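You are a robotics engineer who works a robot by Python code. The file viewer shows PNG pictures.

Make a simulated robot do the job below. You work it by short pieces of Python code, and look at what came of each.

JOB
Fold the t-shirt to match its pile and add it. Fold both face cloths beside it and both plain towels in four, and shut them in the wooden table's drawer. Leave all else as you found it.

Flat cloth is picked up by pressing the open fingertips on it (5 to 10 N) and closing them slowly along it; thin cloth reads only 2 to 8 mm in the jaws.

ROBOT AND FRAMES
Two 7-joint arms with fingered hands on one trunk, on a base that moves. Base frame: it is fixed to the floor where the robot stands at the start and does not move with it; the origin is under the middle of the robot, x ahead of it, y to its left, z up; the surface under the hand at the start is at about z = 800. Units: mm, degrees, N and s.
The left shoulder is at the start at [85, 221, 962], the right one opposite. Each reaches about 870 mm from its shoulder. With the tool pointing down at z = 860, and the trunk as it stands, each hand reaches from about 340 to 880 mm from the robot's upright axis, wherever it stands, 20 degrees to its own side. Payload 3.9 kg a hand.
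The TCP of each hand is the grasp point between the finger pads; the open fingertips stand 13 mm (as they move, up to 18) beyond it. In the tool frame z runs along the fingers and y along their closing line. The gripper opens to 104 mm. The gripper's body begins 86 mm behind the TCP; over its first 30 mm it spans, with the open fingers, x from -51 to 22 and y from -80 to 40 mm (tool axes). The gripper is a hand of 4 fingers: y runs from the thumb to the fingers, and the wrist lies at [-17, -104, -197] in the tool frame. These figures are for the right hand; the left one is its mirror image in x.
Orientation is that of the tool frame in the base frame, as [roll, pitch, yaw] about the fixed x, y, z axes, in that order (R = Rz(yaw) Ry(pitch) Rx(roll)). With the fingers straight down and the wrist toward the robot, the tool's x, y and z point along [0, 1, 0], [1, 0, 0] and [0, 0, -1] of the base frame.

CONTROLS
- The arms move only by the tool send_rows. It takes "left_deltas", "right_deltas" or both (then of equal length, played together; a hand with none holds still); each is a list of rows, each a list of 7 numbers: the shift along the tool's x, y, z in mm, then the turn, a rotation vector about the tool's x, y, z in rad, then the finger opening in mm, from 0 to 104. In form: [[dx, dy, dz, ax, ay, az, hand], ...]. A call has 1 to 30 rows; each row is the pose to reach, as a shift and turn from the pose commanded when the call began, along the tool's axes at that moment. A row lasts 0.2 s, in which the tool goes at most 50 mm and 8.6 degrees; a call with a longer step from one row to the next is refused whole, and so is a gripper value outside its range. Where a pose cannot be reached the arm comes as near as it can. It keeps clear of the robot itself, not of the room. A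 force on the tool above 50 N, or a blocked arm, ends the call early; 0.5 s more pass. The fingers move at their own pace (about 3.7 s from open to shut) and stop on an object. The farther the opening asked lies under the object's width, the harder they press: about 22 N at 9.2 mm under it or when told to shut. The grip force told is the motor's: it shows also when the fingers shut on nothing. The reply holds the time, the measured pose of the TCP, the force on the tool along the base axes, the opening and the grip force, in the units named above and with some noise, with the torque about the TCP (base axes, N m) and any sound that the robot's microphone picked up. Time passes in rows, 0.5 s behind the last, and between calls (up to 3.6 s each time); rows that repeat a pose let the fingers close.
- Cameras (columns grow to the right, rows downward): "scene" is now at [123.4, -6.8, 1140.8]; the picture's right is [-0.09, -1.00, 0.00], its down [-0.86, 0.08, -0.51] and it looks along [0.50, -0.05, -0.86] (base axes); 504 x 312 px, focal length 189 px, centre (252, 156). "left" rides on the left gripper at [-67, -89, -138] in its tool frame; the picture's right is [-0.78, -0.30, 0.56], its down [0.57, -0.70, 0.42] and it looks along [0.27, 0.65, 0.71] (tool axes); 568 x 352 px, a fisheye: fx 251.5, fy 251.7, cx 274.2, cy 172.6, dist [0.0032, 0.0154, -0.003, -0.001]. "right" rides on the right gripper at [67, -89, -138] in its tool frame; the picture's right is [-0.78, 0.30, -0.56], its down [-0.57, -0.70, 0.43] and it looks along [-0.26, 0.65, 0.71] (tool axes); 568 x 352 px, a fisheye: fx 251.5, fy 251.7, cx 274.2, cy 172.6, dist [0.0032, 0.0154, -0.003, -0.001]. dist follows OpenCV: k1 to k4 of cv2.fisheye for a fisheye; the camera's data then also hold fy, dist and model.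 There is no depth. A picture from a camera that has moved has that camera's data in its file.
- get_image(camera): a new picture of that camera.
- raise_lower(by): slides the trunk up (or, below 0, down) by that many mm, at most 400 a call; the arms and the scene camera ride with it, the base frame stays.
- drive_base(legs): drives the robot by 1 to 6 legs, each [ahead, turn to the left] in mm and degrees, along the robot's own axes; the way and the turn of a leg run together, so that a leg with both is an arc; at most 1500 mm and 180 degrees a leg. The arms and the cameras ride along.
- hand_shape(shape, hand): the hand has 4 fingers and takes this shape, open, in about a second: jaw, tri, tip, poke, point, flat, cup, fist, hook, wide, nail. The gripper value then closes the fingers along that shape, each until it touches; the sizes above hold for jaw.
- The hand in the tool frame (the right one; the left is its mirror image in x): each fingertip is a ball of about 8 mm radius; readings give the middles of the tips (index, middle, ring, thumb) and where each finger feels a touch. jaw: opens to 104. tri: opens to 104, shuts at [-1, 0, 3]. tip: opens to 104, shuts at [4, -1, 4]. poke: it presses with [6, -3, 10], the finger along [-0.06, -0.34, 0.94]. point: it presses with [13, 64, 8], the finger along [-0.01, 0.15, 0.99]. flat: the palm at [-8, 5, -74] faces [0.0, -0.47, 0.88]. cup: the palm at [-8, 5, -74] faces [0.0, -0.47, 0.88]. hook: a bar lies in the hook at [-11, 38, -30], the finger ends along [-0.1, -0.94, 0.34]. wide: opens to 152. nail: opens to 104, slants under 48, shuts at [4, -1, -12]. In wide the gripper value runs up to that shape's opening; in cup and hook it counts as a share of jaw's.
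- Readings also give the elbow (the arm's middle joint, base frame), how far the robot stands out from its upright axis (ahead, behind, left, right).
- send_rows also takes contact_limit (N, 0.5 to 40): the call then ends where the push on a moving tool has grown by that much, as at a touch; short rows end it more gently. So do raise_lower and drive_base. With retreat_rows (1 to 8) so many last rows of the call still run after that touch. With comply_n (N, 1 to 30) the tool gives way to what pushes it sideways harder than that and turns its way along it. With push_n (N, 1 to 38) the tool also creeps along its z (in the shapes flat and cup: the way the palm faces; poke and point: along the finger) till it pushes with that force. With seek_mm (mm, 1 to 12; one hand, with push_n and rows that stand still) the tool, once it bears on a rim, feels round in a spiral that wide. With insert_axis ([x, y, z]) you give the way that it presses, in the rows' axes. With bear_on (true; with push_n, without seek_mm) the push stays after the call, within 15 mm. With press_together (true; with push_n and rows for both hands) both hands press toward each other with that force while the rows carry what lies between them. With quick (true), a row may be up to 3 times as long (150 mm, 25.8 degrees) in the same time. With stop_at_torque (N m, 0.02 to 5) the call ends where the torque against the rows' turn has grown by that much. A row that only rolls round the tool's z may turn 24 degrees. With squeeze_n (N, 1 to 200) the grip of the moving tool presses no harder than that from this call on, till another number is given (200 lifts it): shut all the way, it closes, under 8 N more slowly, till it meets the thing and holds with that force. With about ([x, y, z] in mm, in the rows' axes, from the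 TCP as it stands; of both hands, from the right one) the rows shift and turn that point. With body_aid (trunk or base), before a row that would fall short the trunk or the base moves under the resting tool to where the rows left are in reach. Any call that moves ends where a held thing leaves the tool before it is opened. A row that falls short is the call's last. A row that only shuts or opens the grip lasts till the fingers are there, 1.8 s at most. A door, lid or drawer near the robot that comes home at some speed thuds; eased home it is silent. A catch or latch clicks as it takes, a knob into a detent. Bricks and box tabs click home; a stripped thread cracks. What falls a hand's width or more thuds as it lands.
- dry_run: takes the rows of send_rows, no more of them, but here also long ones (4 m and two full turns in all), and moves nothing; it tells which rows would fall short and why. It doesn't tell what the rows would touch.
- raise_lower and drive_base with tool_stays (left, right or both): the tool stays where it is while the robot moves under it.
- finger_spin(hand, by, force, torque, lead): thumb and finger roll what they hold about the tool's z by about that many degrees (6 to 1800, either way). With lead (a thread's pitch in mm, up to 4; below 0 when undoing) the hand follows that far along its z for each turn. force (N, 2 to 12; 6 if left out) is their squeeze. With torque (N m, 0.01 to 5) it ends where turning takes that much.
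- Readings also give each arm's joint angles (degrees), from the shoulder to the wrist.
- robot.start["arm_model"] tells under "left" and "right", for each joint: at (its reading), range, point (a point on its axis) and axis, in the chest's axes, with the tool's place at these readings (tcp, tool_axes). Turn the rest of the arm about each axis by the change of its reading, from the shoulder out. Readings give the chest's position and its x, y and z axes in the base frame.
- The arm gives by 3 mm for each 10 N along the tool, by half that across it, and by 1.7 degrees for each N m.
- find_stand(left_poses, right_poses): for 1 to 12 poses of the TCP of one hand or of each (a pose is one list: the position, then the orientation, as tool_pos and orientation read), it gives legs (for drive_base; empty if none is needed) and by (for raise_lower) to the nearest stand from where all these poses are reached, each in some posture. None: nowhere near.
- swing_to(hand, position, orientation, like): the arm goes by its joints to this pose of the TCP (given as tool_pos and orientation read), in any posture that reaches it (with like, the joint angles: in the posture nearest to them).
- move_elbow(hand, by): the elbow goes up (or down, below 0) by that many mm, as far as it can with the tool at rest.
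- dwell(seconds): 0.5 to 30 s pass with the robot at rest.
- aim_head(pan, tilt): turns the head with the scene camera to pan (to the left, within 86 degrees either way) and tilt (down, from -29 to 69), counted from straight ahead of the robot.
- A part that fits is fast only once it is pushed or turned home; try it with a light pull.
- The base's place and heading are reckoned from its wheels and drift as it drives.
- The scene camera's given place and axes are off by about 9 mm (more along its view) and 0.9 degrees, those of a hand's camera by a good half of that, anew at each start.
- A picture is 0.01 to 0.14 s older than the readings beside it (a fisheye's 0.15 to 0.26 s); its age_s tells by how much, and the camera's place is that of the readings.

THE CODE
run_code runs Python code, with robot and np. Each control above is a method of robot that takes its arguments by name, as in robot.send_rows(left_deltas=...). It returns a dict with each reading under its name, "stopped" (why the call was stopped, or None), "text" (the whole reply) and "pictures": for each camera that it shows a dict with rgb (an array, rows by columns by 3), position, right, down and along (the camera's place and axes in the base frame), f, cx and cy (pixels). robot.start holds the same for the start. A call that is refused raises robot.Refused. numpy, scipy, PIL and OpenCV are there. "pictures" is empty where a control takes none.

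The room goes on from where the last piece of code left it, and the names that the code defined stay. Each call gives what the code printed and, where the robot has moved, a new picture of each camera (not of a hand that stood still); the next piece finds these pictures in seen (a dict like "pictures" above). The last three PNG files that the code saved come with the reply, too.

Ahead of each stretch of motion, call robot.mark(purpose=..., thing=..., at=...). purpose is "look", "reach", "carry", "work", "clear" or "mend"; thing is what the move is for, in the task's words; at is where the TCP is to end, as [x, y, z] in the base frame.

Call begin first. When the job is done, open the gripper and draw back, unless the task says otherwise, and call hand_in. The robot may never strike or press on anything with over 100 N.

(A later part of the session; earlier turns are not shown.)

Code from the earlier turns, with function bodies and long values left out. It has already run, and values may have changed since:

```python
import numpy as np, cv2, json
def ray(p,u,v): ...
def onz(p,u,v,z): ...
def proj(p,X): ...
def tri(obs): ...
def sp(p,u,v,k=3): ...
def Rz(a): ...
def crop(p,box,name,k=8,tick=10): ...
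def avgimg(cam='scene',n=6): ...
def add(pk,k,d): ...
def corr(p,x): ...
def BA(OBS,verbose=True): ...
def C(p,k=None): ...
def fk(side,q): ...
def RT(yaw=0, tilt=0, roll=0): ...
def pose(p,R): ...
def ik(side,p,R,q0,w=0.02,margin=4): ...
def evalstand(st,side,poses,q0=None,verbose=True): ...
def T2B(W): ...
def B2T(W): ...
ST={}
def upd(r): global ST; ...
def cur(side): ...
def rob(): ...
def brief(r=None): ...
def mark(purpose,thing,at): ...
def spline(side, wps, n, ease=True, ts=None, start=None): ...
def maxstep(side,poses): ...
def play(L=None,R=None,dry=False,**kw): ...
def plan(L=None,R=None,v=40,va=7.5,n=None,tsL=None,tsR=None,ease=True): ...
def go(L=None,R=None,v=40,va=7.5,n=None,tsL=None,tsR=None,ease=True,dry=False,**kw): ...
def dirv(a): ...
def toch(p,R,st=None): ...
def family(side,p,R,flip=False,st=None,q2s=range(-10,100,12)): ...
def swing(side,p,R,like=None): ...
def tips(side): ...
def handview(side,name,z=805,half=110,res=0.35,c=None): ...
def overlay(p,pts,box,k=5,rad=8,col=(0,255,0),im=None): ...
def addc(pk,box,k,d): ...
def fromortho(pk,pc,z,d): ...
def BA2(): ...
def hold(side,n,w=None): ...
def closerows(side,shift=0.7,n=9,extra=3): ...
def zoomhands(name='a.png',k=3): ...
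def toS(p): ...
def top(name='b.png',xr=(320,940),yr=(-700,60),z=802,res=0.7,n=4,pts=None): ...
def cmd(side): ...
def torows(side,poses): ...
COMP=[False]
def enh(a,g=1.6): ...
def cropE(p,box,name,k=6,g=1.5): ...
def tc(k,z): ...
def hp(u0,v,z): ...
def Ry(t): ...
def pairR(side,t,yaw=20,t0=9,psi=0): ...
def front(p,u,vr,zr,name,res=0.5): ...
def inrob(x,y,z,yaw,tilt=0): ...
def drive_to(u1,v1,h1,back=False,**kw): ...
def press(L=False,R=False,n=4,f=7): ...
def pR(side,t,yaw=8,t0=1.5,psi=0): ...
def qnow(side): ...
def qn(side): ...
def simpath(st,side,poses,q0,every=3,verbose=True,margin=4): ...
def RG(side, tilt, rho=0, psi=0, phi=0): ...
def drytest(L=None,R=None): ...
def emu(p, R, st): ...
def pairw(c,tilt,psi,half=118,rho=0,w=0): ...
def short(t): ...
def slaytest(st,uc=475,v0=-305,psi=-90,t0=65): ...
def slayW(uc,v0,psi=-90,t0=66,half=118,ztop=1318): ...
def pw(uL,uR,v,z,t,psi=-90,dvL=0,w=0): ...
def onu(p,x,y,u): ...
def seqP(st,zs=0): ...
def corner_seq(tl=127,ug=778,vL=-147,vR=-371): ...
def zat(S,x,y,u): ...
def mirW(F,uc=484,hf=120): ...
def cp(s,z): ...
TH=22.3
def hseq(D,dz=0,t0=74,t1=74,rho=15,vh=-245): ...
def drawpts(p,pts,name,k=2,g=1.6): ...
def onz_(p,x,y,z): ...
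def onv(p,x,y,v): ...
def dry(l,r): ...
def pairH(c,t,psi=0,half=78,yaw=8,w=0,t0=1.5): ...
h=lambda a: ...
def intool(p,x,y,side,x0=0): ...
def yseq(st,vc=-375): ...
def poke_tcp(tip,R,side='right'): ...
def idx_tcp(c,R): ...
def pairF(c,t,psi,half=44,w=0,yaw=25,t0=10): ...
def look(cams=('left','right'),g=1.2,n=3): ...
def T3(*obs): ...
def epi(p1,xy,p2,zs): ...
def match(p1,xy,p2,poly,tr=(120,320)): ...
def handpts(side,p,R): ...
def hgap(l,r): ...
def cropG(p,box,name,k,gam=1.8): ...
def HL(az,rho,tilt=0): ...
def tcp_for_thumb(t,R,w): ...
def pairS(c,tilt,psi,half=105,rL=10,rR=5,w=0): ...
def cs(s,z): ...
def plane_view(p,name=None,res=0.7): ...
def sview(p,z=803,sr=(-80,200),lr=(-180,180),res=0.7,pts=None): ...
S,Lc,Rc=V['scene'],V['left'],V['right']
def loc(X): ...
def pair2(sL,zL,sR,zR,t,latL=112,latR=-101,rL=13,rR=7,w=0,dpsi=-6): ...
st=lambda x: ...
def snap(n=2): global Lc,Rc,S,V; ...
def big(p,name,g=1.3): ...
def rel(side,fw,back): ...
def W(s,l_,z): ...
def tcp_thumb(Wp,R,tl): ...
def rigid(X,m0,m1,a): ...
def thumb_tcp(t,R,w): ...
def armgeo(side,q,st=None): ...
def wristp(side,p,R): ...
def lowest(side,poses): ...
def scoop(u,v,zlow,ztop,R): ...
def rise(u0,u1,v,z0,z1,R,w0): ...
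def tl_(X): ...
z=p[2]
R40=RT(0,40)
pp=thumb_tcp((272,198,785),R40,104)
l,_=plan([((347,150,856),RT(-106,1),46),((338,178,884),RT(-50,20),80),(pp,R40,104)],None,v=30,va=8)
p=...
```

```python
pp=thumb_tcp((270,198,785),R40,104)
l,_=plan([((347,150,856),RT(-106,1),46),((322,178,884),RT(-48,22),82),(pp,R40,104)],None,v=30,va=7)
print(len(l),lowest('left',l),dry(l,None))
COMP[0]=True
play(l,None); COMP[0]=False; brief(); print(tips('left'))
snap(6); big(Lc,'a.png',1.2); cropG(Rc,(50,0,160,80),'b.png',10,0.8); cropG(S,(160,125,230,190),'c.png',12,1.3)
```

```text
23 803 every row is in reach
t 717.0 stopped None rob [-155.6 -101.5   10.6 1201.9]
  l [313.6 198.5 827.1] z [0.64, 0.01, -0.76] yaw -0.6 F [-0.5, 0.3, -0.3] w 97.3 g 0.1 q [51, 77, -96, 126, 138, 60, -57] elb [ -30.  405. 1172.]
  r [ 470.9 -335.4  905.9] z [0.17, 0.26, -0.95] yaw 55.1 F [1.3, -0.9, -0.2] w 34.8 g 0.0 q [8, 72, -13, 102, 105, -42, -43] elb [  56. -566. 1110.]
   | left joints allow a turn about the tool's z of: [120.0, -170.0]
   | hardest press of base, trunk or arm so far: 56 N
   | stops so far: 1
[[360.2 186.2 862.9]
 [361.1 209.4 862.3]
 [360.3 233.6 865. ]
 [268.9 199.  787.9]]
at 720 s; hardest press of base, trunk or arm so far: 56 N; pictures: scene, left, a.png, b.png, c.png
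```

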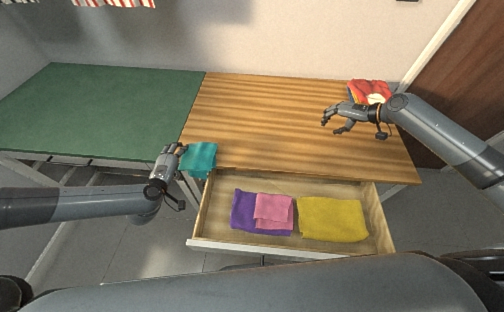

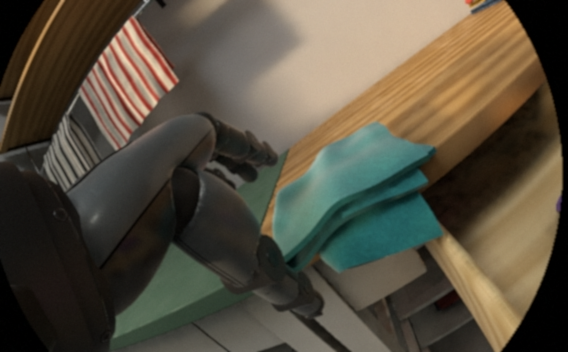

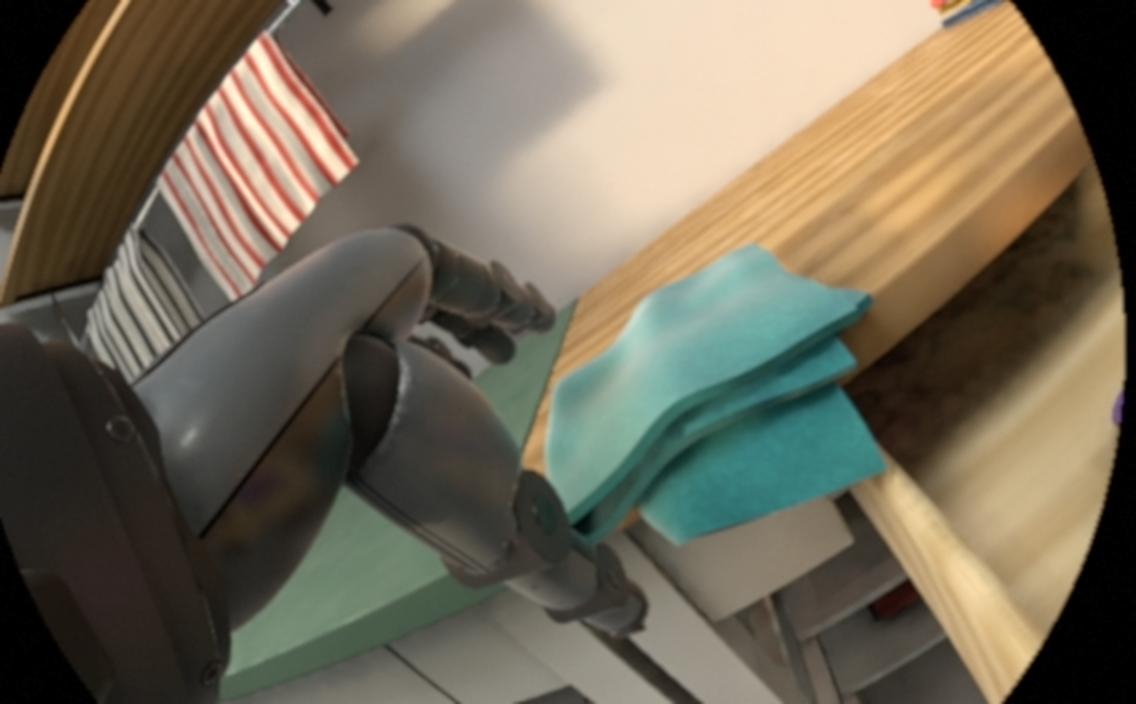

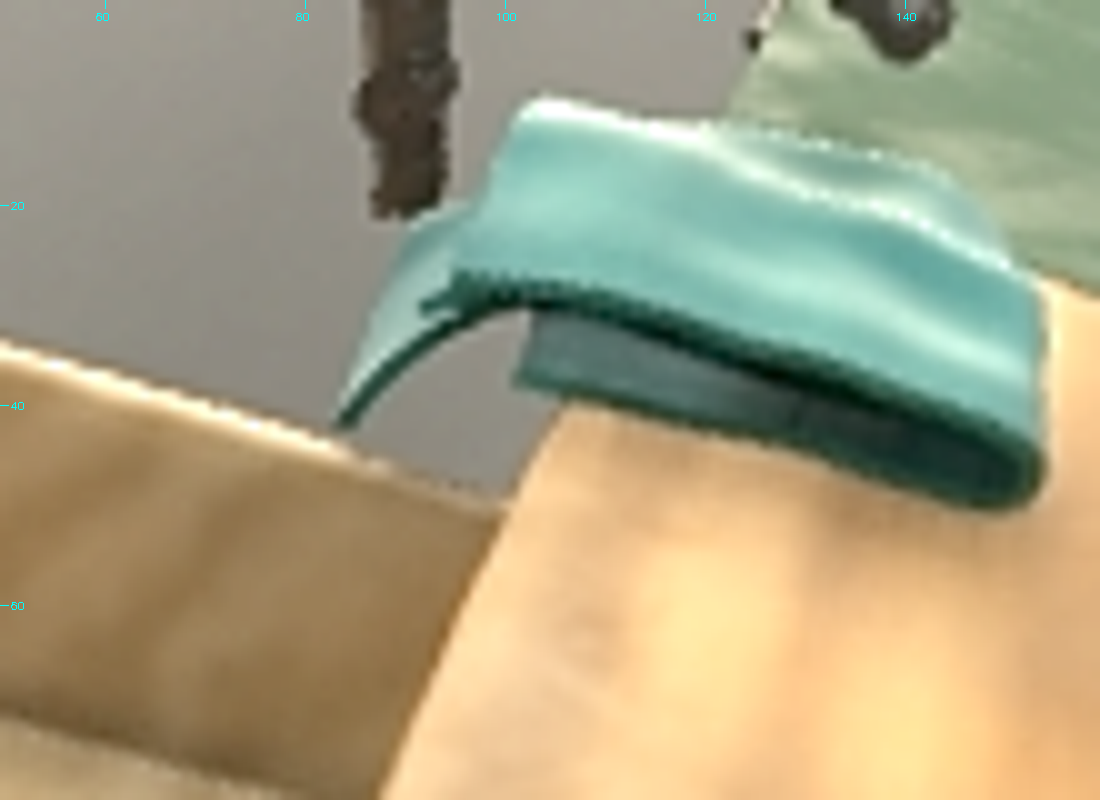

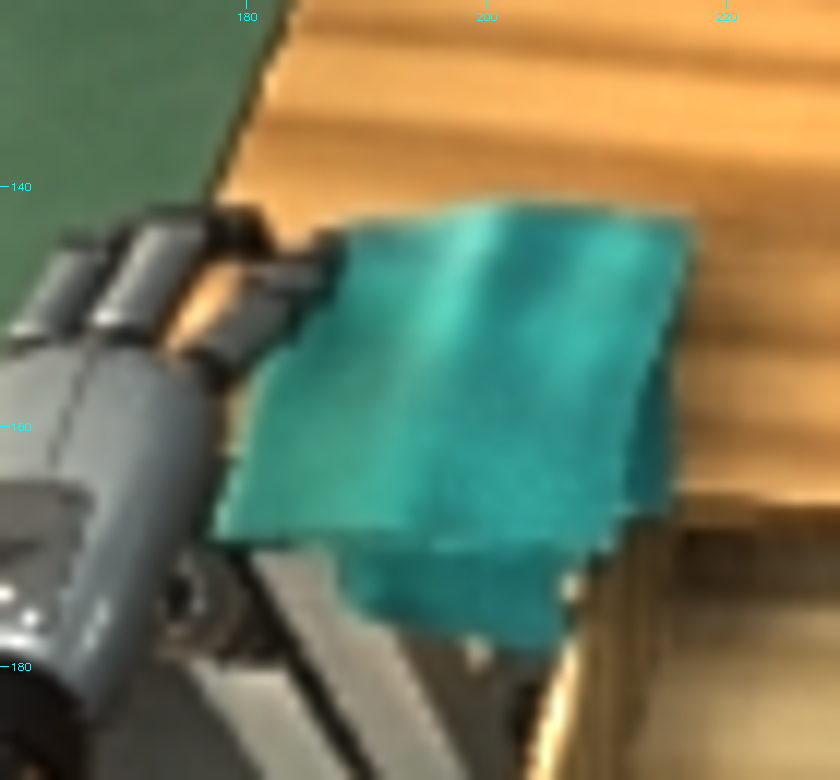

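```python
snap(12)
cropG(Lc,(265,115,455,290),'a.png',5.5 if False else 6,1.1)
print('outer corner',T3((Lc,435,148),(S,210.5,170),(Rc,95,27)))
print('inner corner',T3((Lc,429,184),(S,207,172),(Rc,91.5,30)))
print('garb corner',T3((Lc,443,234),(S,205.5,179),(Rc,83,42)))
print('A end',T3((Lc,340,271),(S,188.5,175)))
print('tube',T3((Lc,291,268),(S,177.7,169.3)))
print('ridge',T3((Lc,338,203),(S,194,169.5)))
for xy in [(297,271),(310,255),(322,240),(335,228),(350,218),(380,203),(322,250),(330,238),(345,226),(365,214)]:
    print(xy,onu(Lc,*xy,293).round(),onu(Lc,*xy,303).round())
```

```text
outer corner (array([300.,  87., 812.]), [3.7, 2.2, 5.8])
inner corner (array([296., 102., 799.]), [4.2, 1.0, 4.6])
garb corner (array([285., 111., 766.]), [2.4, 2.0, 4.3])
A end (array([286., 175., 783.]), [2.5, 2.5])
tube (array([298., 210., 797.]), [2.7, 2.7])
ridge (array([291., 149., 819.]), [5.0, 5.0])
(297, 271) [293. 202. 796.] [303. 207. 790.]
(310, 255) [293. 188. 801.] [303. 192. 796.]
(322, 240) [293. 175. 806.] [303. 178. 801.]
(335, 228) [293. 164. 808.] [303. 166. 803.]
(350, 218) [293. 153. 808.] [303. 155. 803.]
(380, 203) [293. 133. 805.] [303. 133. 800.]
(322, 250) [293. 179. 800.] [303. 183. 794.]
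(330, 238) [293. 170. 804.] [303. 173. 799.]
(345, 226) [293. 159. 806.] [303. 160. 800.]
(365, 214) [293. 145. 805.] [303. 145. 800.]
at 726 s; hardest press of base, trunk or arm so far: 56 N; pictures: a.png
```

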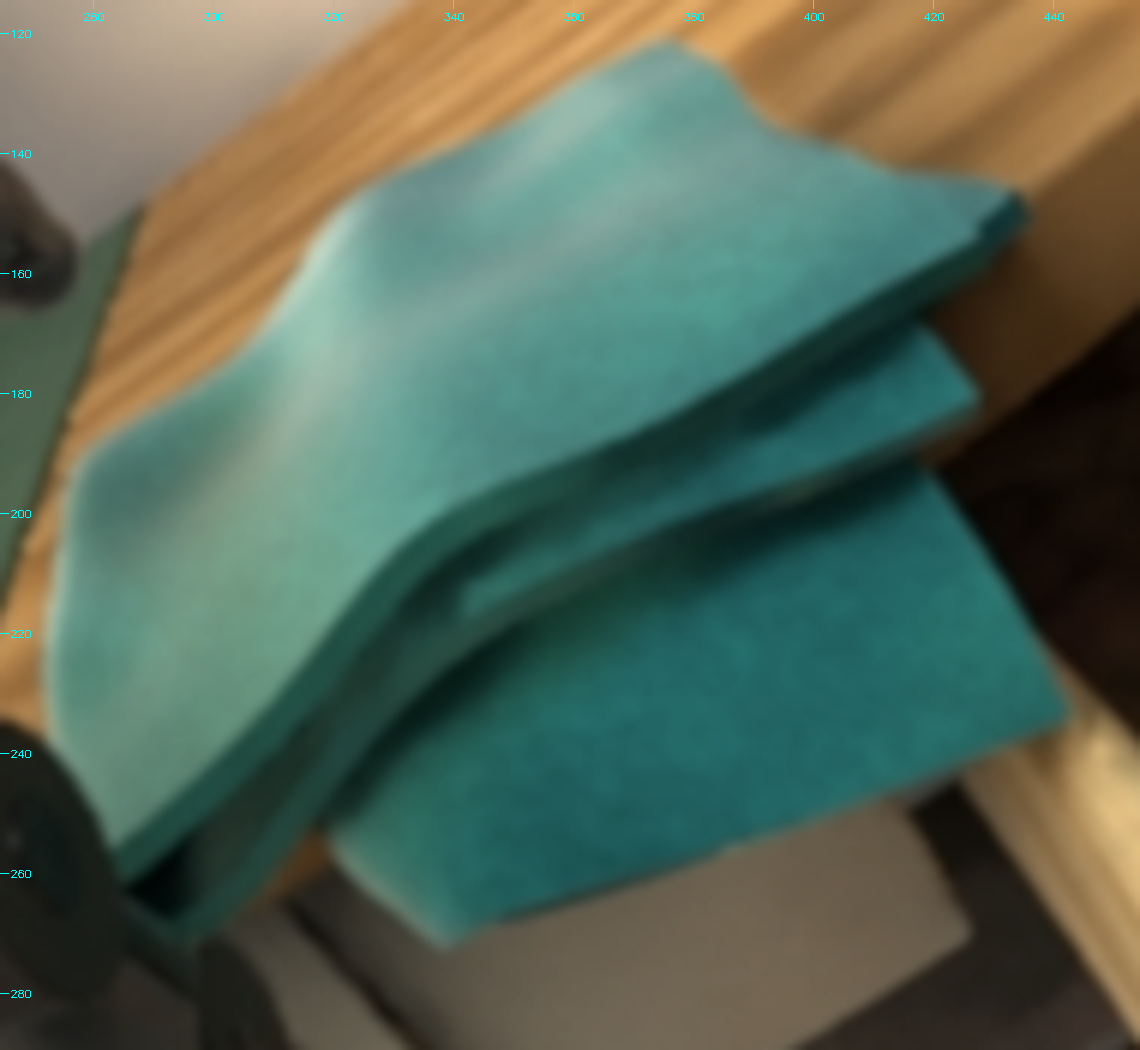

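```python
for xy in [(90.5,21),(90.5,17),(90,10),(90,0),(86,0),(94.5,0),(87,20),(94,20)]:
    print(xy,onv(Rc,*xy,199).round())
p,R=cur('left')
# thumb joints as seen by own camera, on the tool plane x=0
def ontool(P,x,y,X=0):
    o,d=ray(P,x,y); o=B2T(o); d=Rz(-TH)@d; o2=R.T@(o-p); d2=R.T@d; t=(X-o2[0])/d2[0]; return (o2+t*d2).round()
for xy in [(312,303),(303,292),(270,257),(262,285),(283,292),(240,278)]:
    print(xy,ontool(Lc,*xy,0),ontool(Lc,*xy,-9))
```

```text
(90.5, 21) [278. 199. 783.]
(90.5, 17) [275. 199. 792.]
(90, 10) [268. 199. 807.]
(90, 0) [259. 199. 828.]
(86, 0) [250. 199. 825.]
(94.5, 0) [269. 199. 832.]
(87, 20) [269. 199. 783.]
(94, 20) [285. 199. 788.]
(312, 303) [  0. -61.   7.] [ -9. -65. -14.]
(303, 292) [  0. -53.   0.] [ -9. -58. -19.]
(270, 257) [ -0. -33. -24.] [ -9. -41. -40.]
(262, 285) [  0. -52. -40.] [ -9. -57. -54.]
(283, 292) [ -0. -54. -23.] [ -9. -59. -39.]
(240, 278) [  0. -50. -55.] [ -9. -55. -67.]
at 726 s; hardest press of base, trunk or arm so far: 56 N; pictures: none, as the robot has not moved
```

```python
R58=RT(-12,58)
W=54
wps=[(thumb_tcp((279,201,773),RT(-10,54),68),RT(-10,54),68),(thumb_tcp((311,195,776),R58,W),R58,W),(thumb_tcp((313,195,812),R58,W),R58,W),(thumb_tcp((318,194,834),R58,W),R58,W)]
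l=spline('left',wps,22,False,ts=[.38,.62,.84,1])
print(maxstep('left',l),dry(l,None))
w,m,q=simpath(rob(),'left',l[:14],ST['left_joint angles'],every=4)
pts,ax=armgeo('left',q); d=(pts[5]-pts[3]); d/=np.linalg.norm(d); print('wrist',pts[5].round(),'end',(pts[5]+75*d).round(), 'cam',(l[13][0]+l[13][1]@[-67,-89,-138]).round())
```

```text
(np.float64(9.797515349979035), np.float64(2.045898632618595)) every row is in reach
l 3 [303. 198. 816.] err 0.0 0.0 q [ 46.  75. -99. 122. 121.  62. -48.] elb [ -38.  407. 1152.] wr [ 90. 233. 874.]
l 7 [301. 197. 809.] err 0.0 0.0 q [  43.   72. -101.  116.  107.   66.  -40.] elb [ -38.  403. 1135.] wr [ 87. 250. 843.]
l 11 [320. 193. 808.] err 0.0 0.0 q [  43.   68. -101.  111.  103.   67.  -37.] elb [ -28.  396. 1122.] wr [106. 253. 828.]
l 13 [327. 192. 808.] err 0.0 0.0 q [  43.   67. -101.  109.  101.   67.  -35.] elb [ -24.  393. 1117.] wr [113. 254. 824.]
wrist [113. 254. 824.] end [143. 225. 761.] cam [153. 160. 806.]
at 729 s; hardest press of base, trunk or arm so far: 56 N; pictures: scene
```

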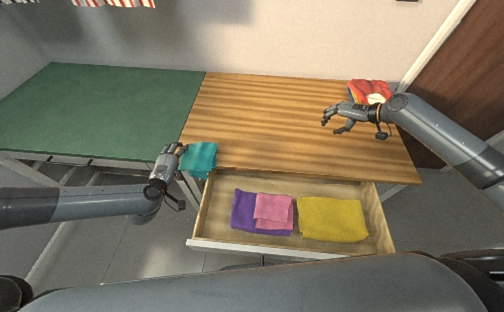

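```python
mark('reach','face cloths',l[17][0])
play(l[:18],None); brief(); print(tips('left'))
snap(6); big(Lc,'a.png',1.2); cropG(Rc,(50,0,160,80),'b.png',10,0.8); cropG(S,(160,125,230,190),'c.png',12,1.3)
```

```text
t 732.7 stopped None rob [-155.6 -101.5   10.6 1201.8]
  l [329.  191.3 839.6] z [0.83, -0.18, -0.53] yaw -11.6 F [0.3, 0.0, -0.6] w 54.4 g 0.0 q [44, 72, -99, 115, 103, 65, -37] elb [ -34.  400. 1140.]
  r [ 470.8 -335.3  905.9] z [0.17, 0.26, -0.95] yaw 55.1 F [1.3, -0.8, -0.4] w 34.8 g 0.1 q [8, 72, -13, 102, 105, -42, -43] elb [  56. -566. 1110.]
   | left joints allow a turn about the tool's z of: [150.0, -90.0]
   | hardest press of base, trunk or arm so far: 56 N
   | stops so far: 1
[[347.5 176.8 866.4]
 [353.1 197.3 866.7]
 [354.9 219.5 868.1]
 [313.6 194.5 807.4]]
at 733 s; hardest press of base, trunk or arm so far: 56 N; pictures: scene, left, a.png, b.png, c.png
```

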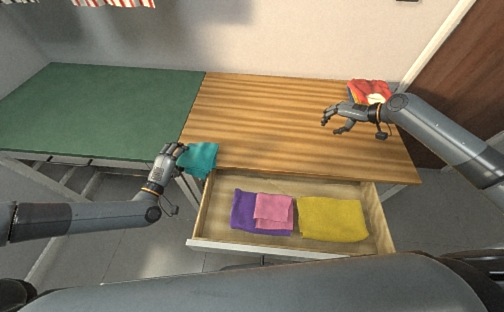

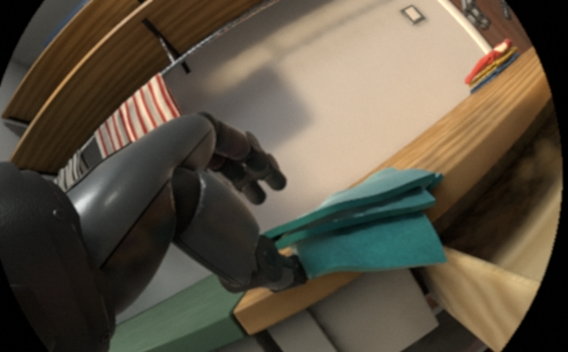

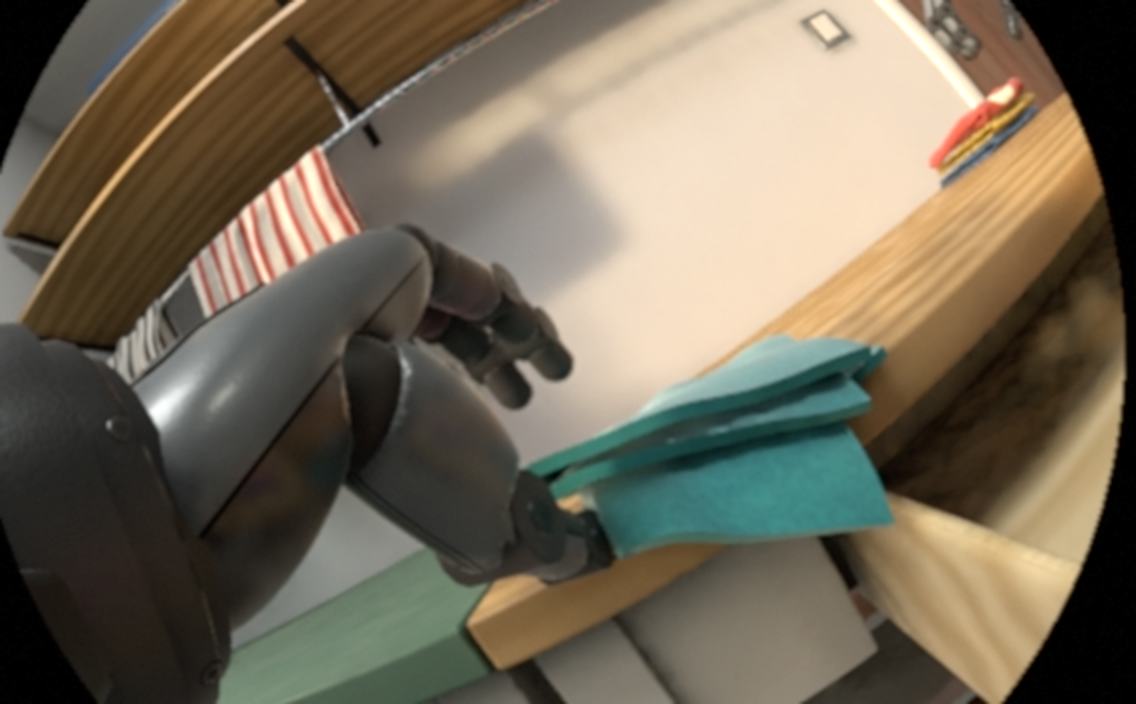

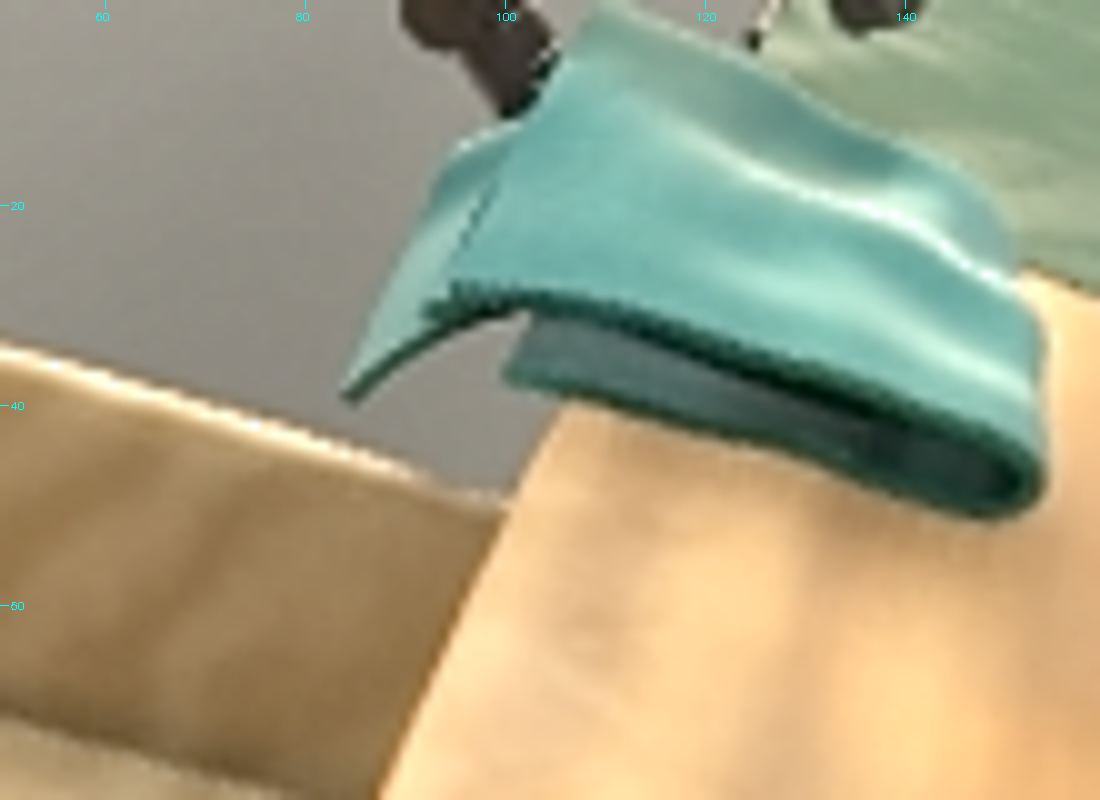

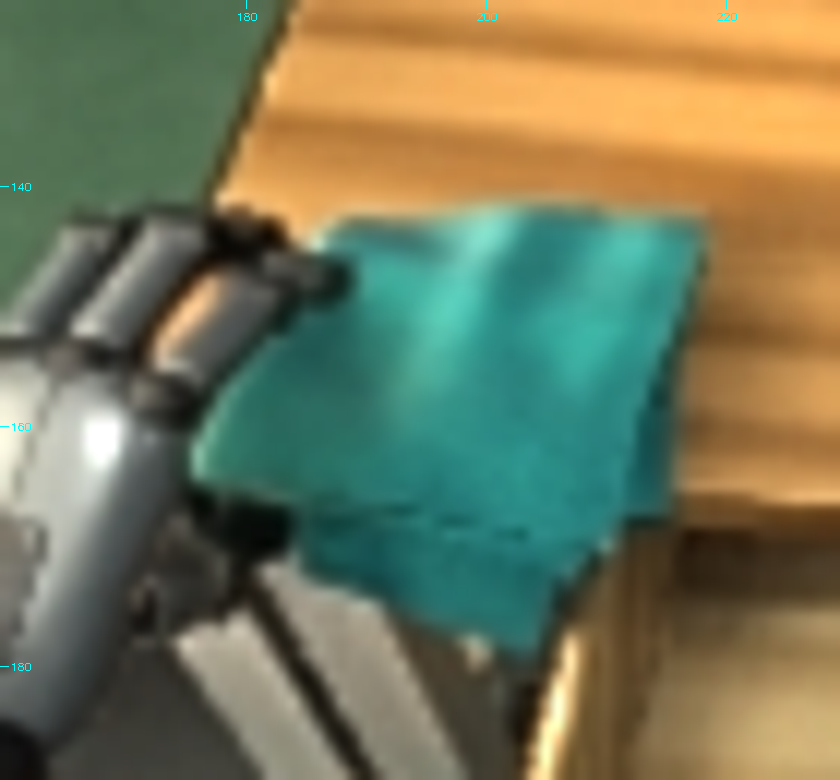

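```python
snap(12)
cropG(Lc,(240,160,460,310),'a.png',5,0.9)
print('A end',T3((Lc,310,278),(S,184.5,172.5)))
print('tube',T3((Rc,109,0),(S,175.7,163)))
for xy in [(275,246),(290,238),(320,232),(350,224)]:
    print(xy,match(Lc,xy,S,[(176,164.5),(183,166),(190,167),(196,167.5),(203,169)],(100,260)))
```

```text
A end (array([284., 184., 803.]), [2.6, 2.6])
tube (array([299., 206., 840.]), [0.3, 0.3])
(275, 246) (array([298., 195., 828.]), np.float64(0.1))
(290, 238) (array([297., 185., 827.]), np.float64(0.0))
(320, 232) (array([300., 169., 820.]), np.float64(0.1))
(350, 224) (array([302., 152., 814.]), np.float64(0.0))
at 733 s; hardest press of base, trunk or arm so far: 56 N; pictures: a.png
```

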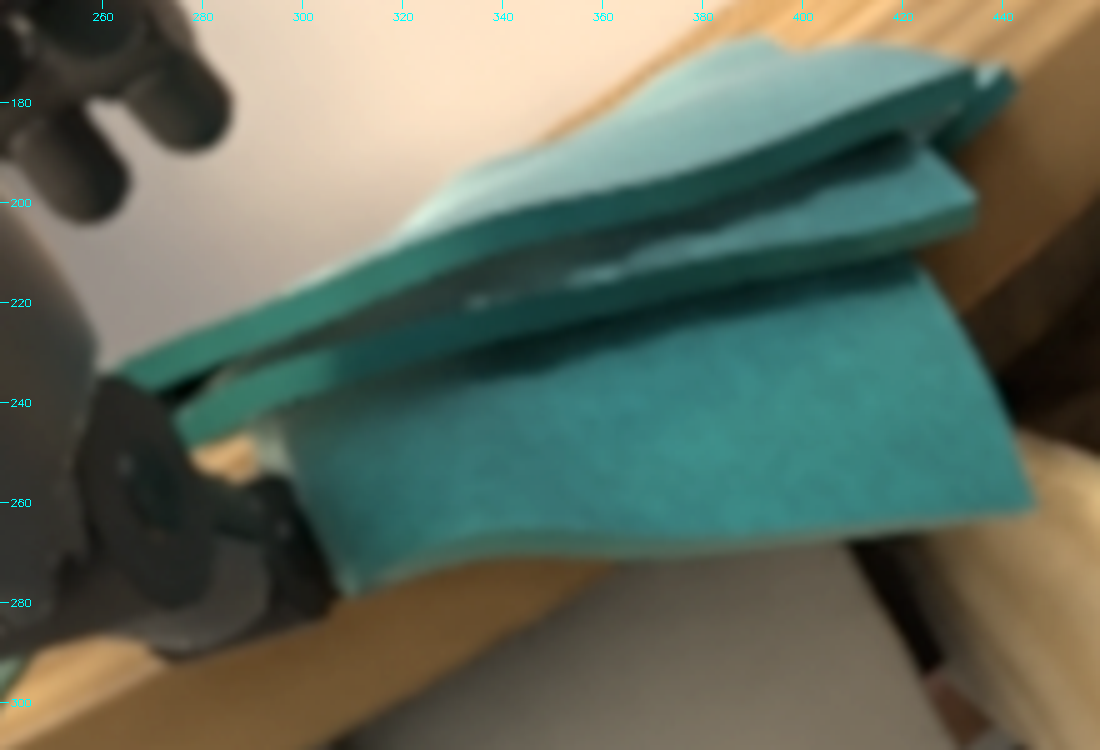

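```python
Rb=RT(-4,58)
wps=[(thumb_tcp((315,198,822),R58,W),R58,W),(thumb_tcp((322,196,838),R58,W),R58,W),(thumb_tcp((324,152,838),Rb,W),Rb,W)]
l=spline('left',wps,14,True)
mark('reach','face cloths',l[-1][0])
print(maxstep('left',l),dry(l,None),lowest('left',l[-3:]))
w,m,q=simpath(rob(),'left',l,ST['left_joint angles'],every=40)
pts,ax=armgeo('left',q); d=(pts[5]-pts[3]); d/=np.linalg.norm(d); print('wrist',pts[5].round(),'end',(pts[5]+75*d).round(), 'cam',(l[-1][0]+l[-1][1]@[-67,-89,-138]).round())
play(l,None); brief(); print(tips('left'))
snap(8); cropG(Lc,(200,130,460,330),'a.png',4,0.9); cropG(Rc,(50,0,160,80),'b.png',10,0.8); cropG(S,(160,125,230,190),'c.png',12,1.3)
```

```text
(np.float64(7.987743771336541), np.float64(1.321464043444308)) every row is in reach 779
l 13 [340. 151. 870.] err 0.0 0.0 q [ 46.  69. -94. 123. 119.  70. -53.] elb [ -15.  395. 1132.] wr [120. 183. 885.]
wrist [120. 183. 885.] end [149. 138. 833.] cam [172.  95. 867.]
t 736.6 stopped None rob [-155.6 -101.5   10.6 1201.6]
  l [340.7 151.  870.4] z [0.85, -0.06, -0.53] yaw -4.2 F [-0.1, 0.2, -0.2] w 54.4 g 0.1 q [46, 69, -94, 123, 119, 70, -53] elb [ -17.  393. 1134.]
  r [ 470.9 -335.4  905.9] z [0.17, 0.26, -0.95] yaw 55.1 F [1.3, -0.8, -0.3] w 34.8 g 0.2 q [8, 72, -13, 102, 105, -42, -43] elb [  56. -566. 1110.]
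   | left joints allow a turn about the tool's z of: [140.0, -150.0]
   | hardest press of base, trunk or arm so far: 56 N
   | stops so far: 1
[[361.1 139.1 897. ]
 [363.7 160.2 897.5]
 [362.4 182.4 899.1]
 [325.  152.3 838.2]]
at 737 s; hardest press of base, trunk or arm so far: 56 N; pictures: scene, left, a.png, b.png, c.png
```

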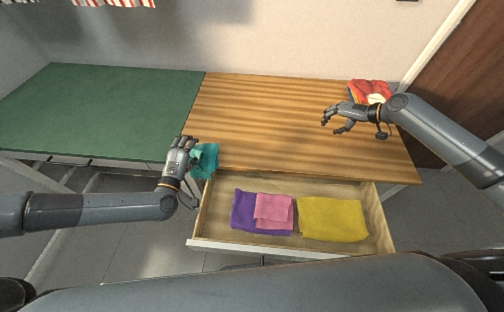

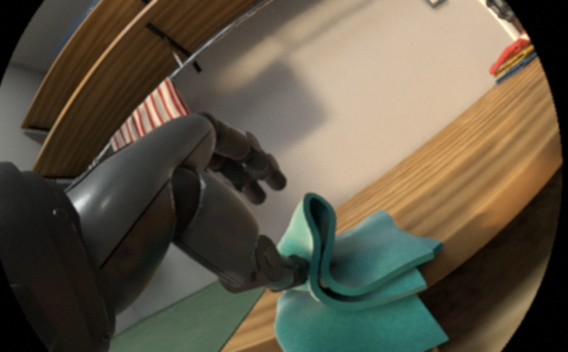

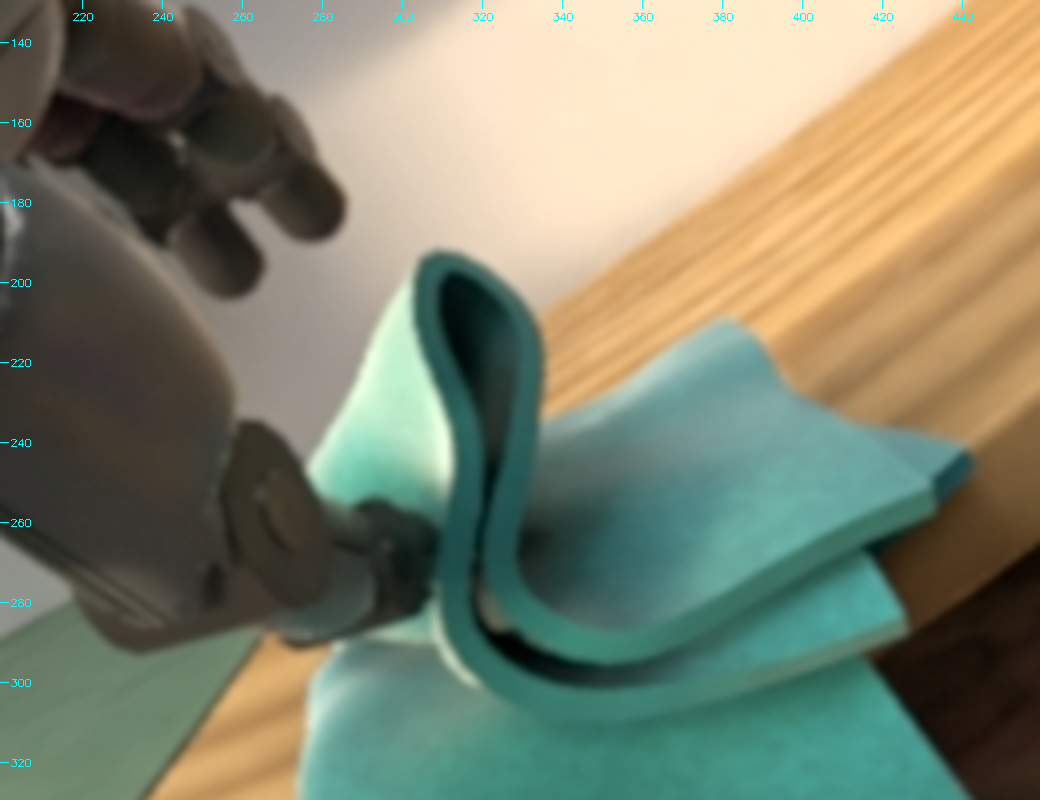

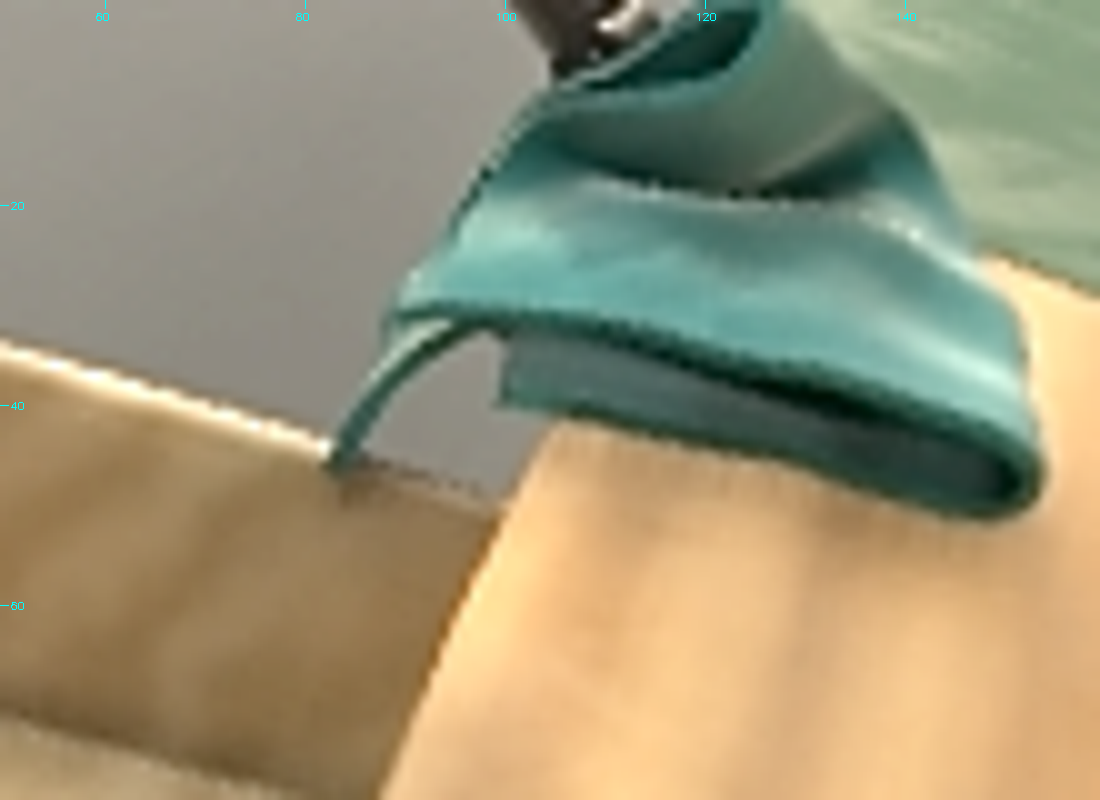

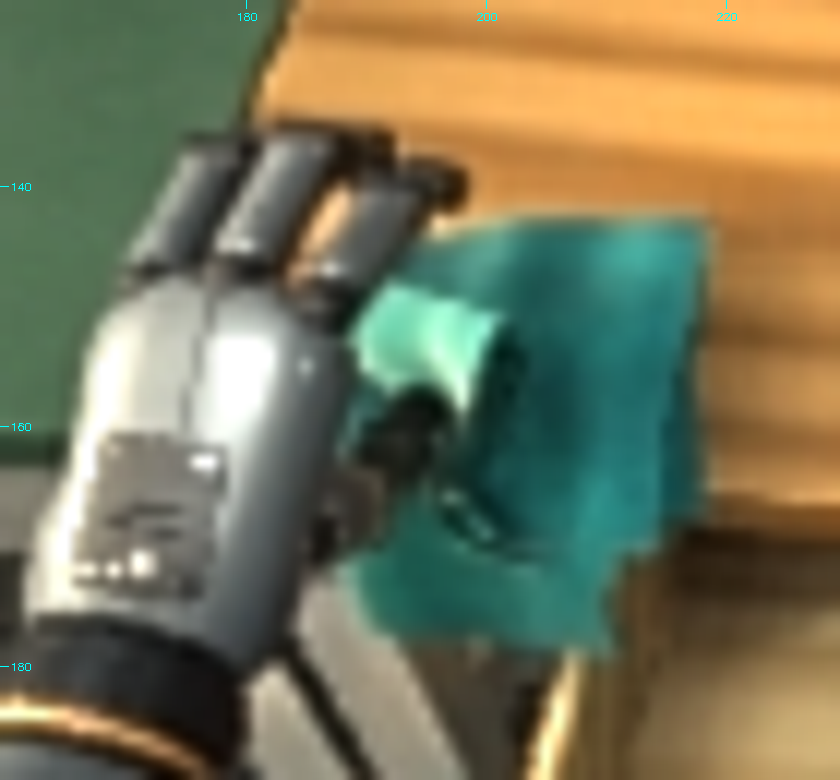

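```python
snap(12)
polyS_in=[(200.5,150.5),(199,155),(197.5,160),(196,165),(197.5,168),(201,170.5),(206,171.5)]
polyR=[(126,-2),(118,2),(110,7),(104,10),(99,16),(94,25),(89,31)]
for xy in [(309,193),(312,220),(316,245),(313,275),(320,295),(340,305),(375,302),(425,285)]:
    print('inner',xy,match(Lc,xy,S,polyS_in,(100,260)),match(Lc,xy,Rc,polyR,(100,260)))
polyR2=[(126,2),(122,7),(112,9.5),(104,11),(99,16),(94,23),(90,28)]
for xy in [(328,210),(330,235),(325,262),(328,280),(350,291),(390,275),(432,254)]:
    print('outer',xy,match(Lc,xy,Rc,polyR2,(100,260)))
print('tube back',T3((Lc,278,247),(S,189.5,152)))
p,R=cur('left'); print(tips('left')[3])
cropG(S,(180,138,222,182),'c.png',20,1.0)
```

```text
inner (309, 193) (array([330., 120., 873.]), np.float64(0.0)) (array([330., 120., 873.]), np.float64(0.2))
inner (312, 220) (array([274., 118., 862.]), np.float64(0.1)) (array([320., 126., 859.]), np.float64(0.2))
inner (316, 245) (array([285., 125., 851.]), np.float64(0.0)) (array([311., 131., 846.]), np.float64(0.1))
inner (313, 275) (array([300., 139., 835.]), np.float64(1.0)) (array([303., 139., 834.]), np.float64(0.1))
inner (320, 295) (array([309., 145., 819.]), np.float64(1.0)) (array([300., 142., 823.]), np.float64(0.2))
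inner (340, 305) (array([304., 137., 809.]), np.float64(0.0)) (array([297., 135., 813.]), np.float64(0.1))
inner (375, 302) (array([296., 118., 805.]), np.float64(0.1)) (array([296., 118., 805.]), np.float64(0.2))
inner (425, 285) (array([289.,  92., 801.]), np.float64(3.6)) (array([292.,  92., 799.]), np.float64(2.9))
outer (328, 210) (array([331., 116., 858.]), np.float64(0.0))
outer (330, 235) (array([316., 122., 846.]), np.float64(0.0))
outer (325, 262) (array([305., 130., 836.]), np.float64(0.1))
outer (328, 280) (array([301., 134., 828.]), np.float64(0.1))
outer (350, 291) (array([298., 126., 817.]), np.float64(0.2))
outer (390, 275) (array([296., 104., 814.]), np.float64(0.2))
outer (432, 254) (array([295.,  80., 811.]), np.float64(2.3))
tube back (array([341., 163., 854.]), [1.8, 1.8])
[325.  152.3 838.2]
at 737 s; hardest press of base, trunk or arm so far: 56 N; pictures: c.png
```

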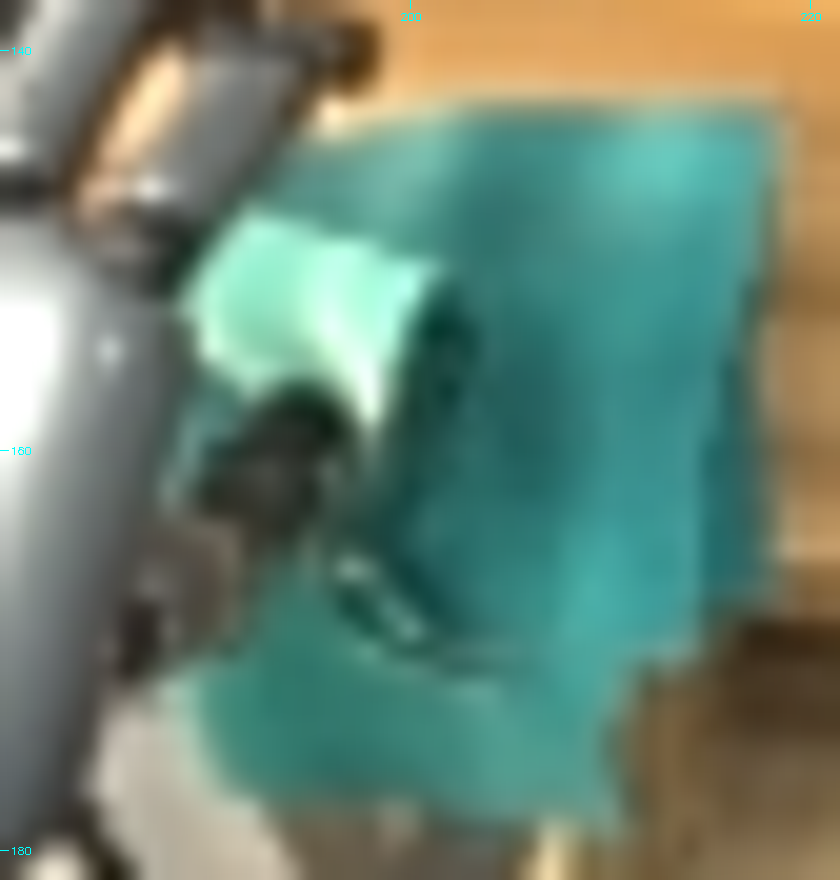

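```python
wps=[(thumb_tcp((330,162,829),Rb,W),Rb,W),(thumb_tcp((328,174,827),Rb,W),Rb,W)]
l=spline('left',wps,7,True)
mark('reach','face cloths',l[-1][0])
play(l,None); brief(); print(tips('left'))
snap(8); cropG(Lc,(200,130,460,330),'a.png',4,0.9); cropG(Rc,(50,0,160,80),'b.png',10,0.8); cropG(S,(160,125,230,190),'c.png',12,1.3)
```

```text
t 738.3 stopped None rob [-155.6 -101.5   10.6 1201.6]
  l [343.7 172.6 858.6] z [0.85, -0.06, -0.53] yaw -4.4 F [0.0, -0.2, -0.5] w 54.4 g 0.0 q [45, 70, -94, 120, 116, 69, -49] elb [ -22.  395. 1134.]
  r [ 470.8 -335.3  905.9] z [0.17, 0.26, -0.95] yaw 55.1 F [1.2, -0.8, -0.4] w 34.8 g 0.0 q [8, 72, -13, 102, 105, -42, -43] elb [  56. -566. 1110.]
   | left joints allow a turn about the tool's z of: [320.0, -150.0]
   | hardest press of base, trunk or arm so far: 56 N
   | stops so far: 1
[[363.9 160.6 885.2]
 [366.7 181.7 885.7]
 [365.4 203.9 887.4]
 [327.9 174.  826.4]]
at 739 s; hardest press of base, trunk or arm so far: 56 N; pictures: scene, left, a.png, b.png, c.png
```

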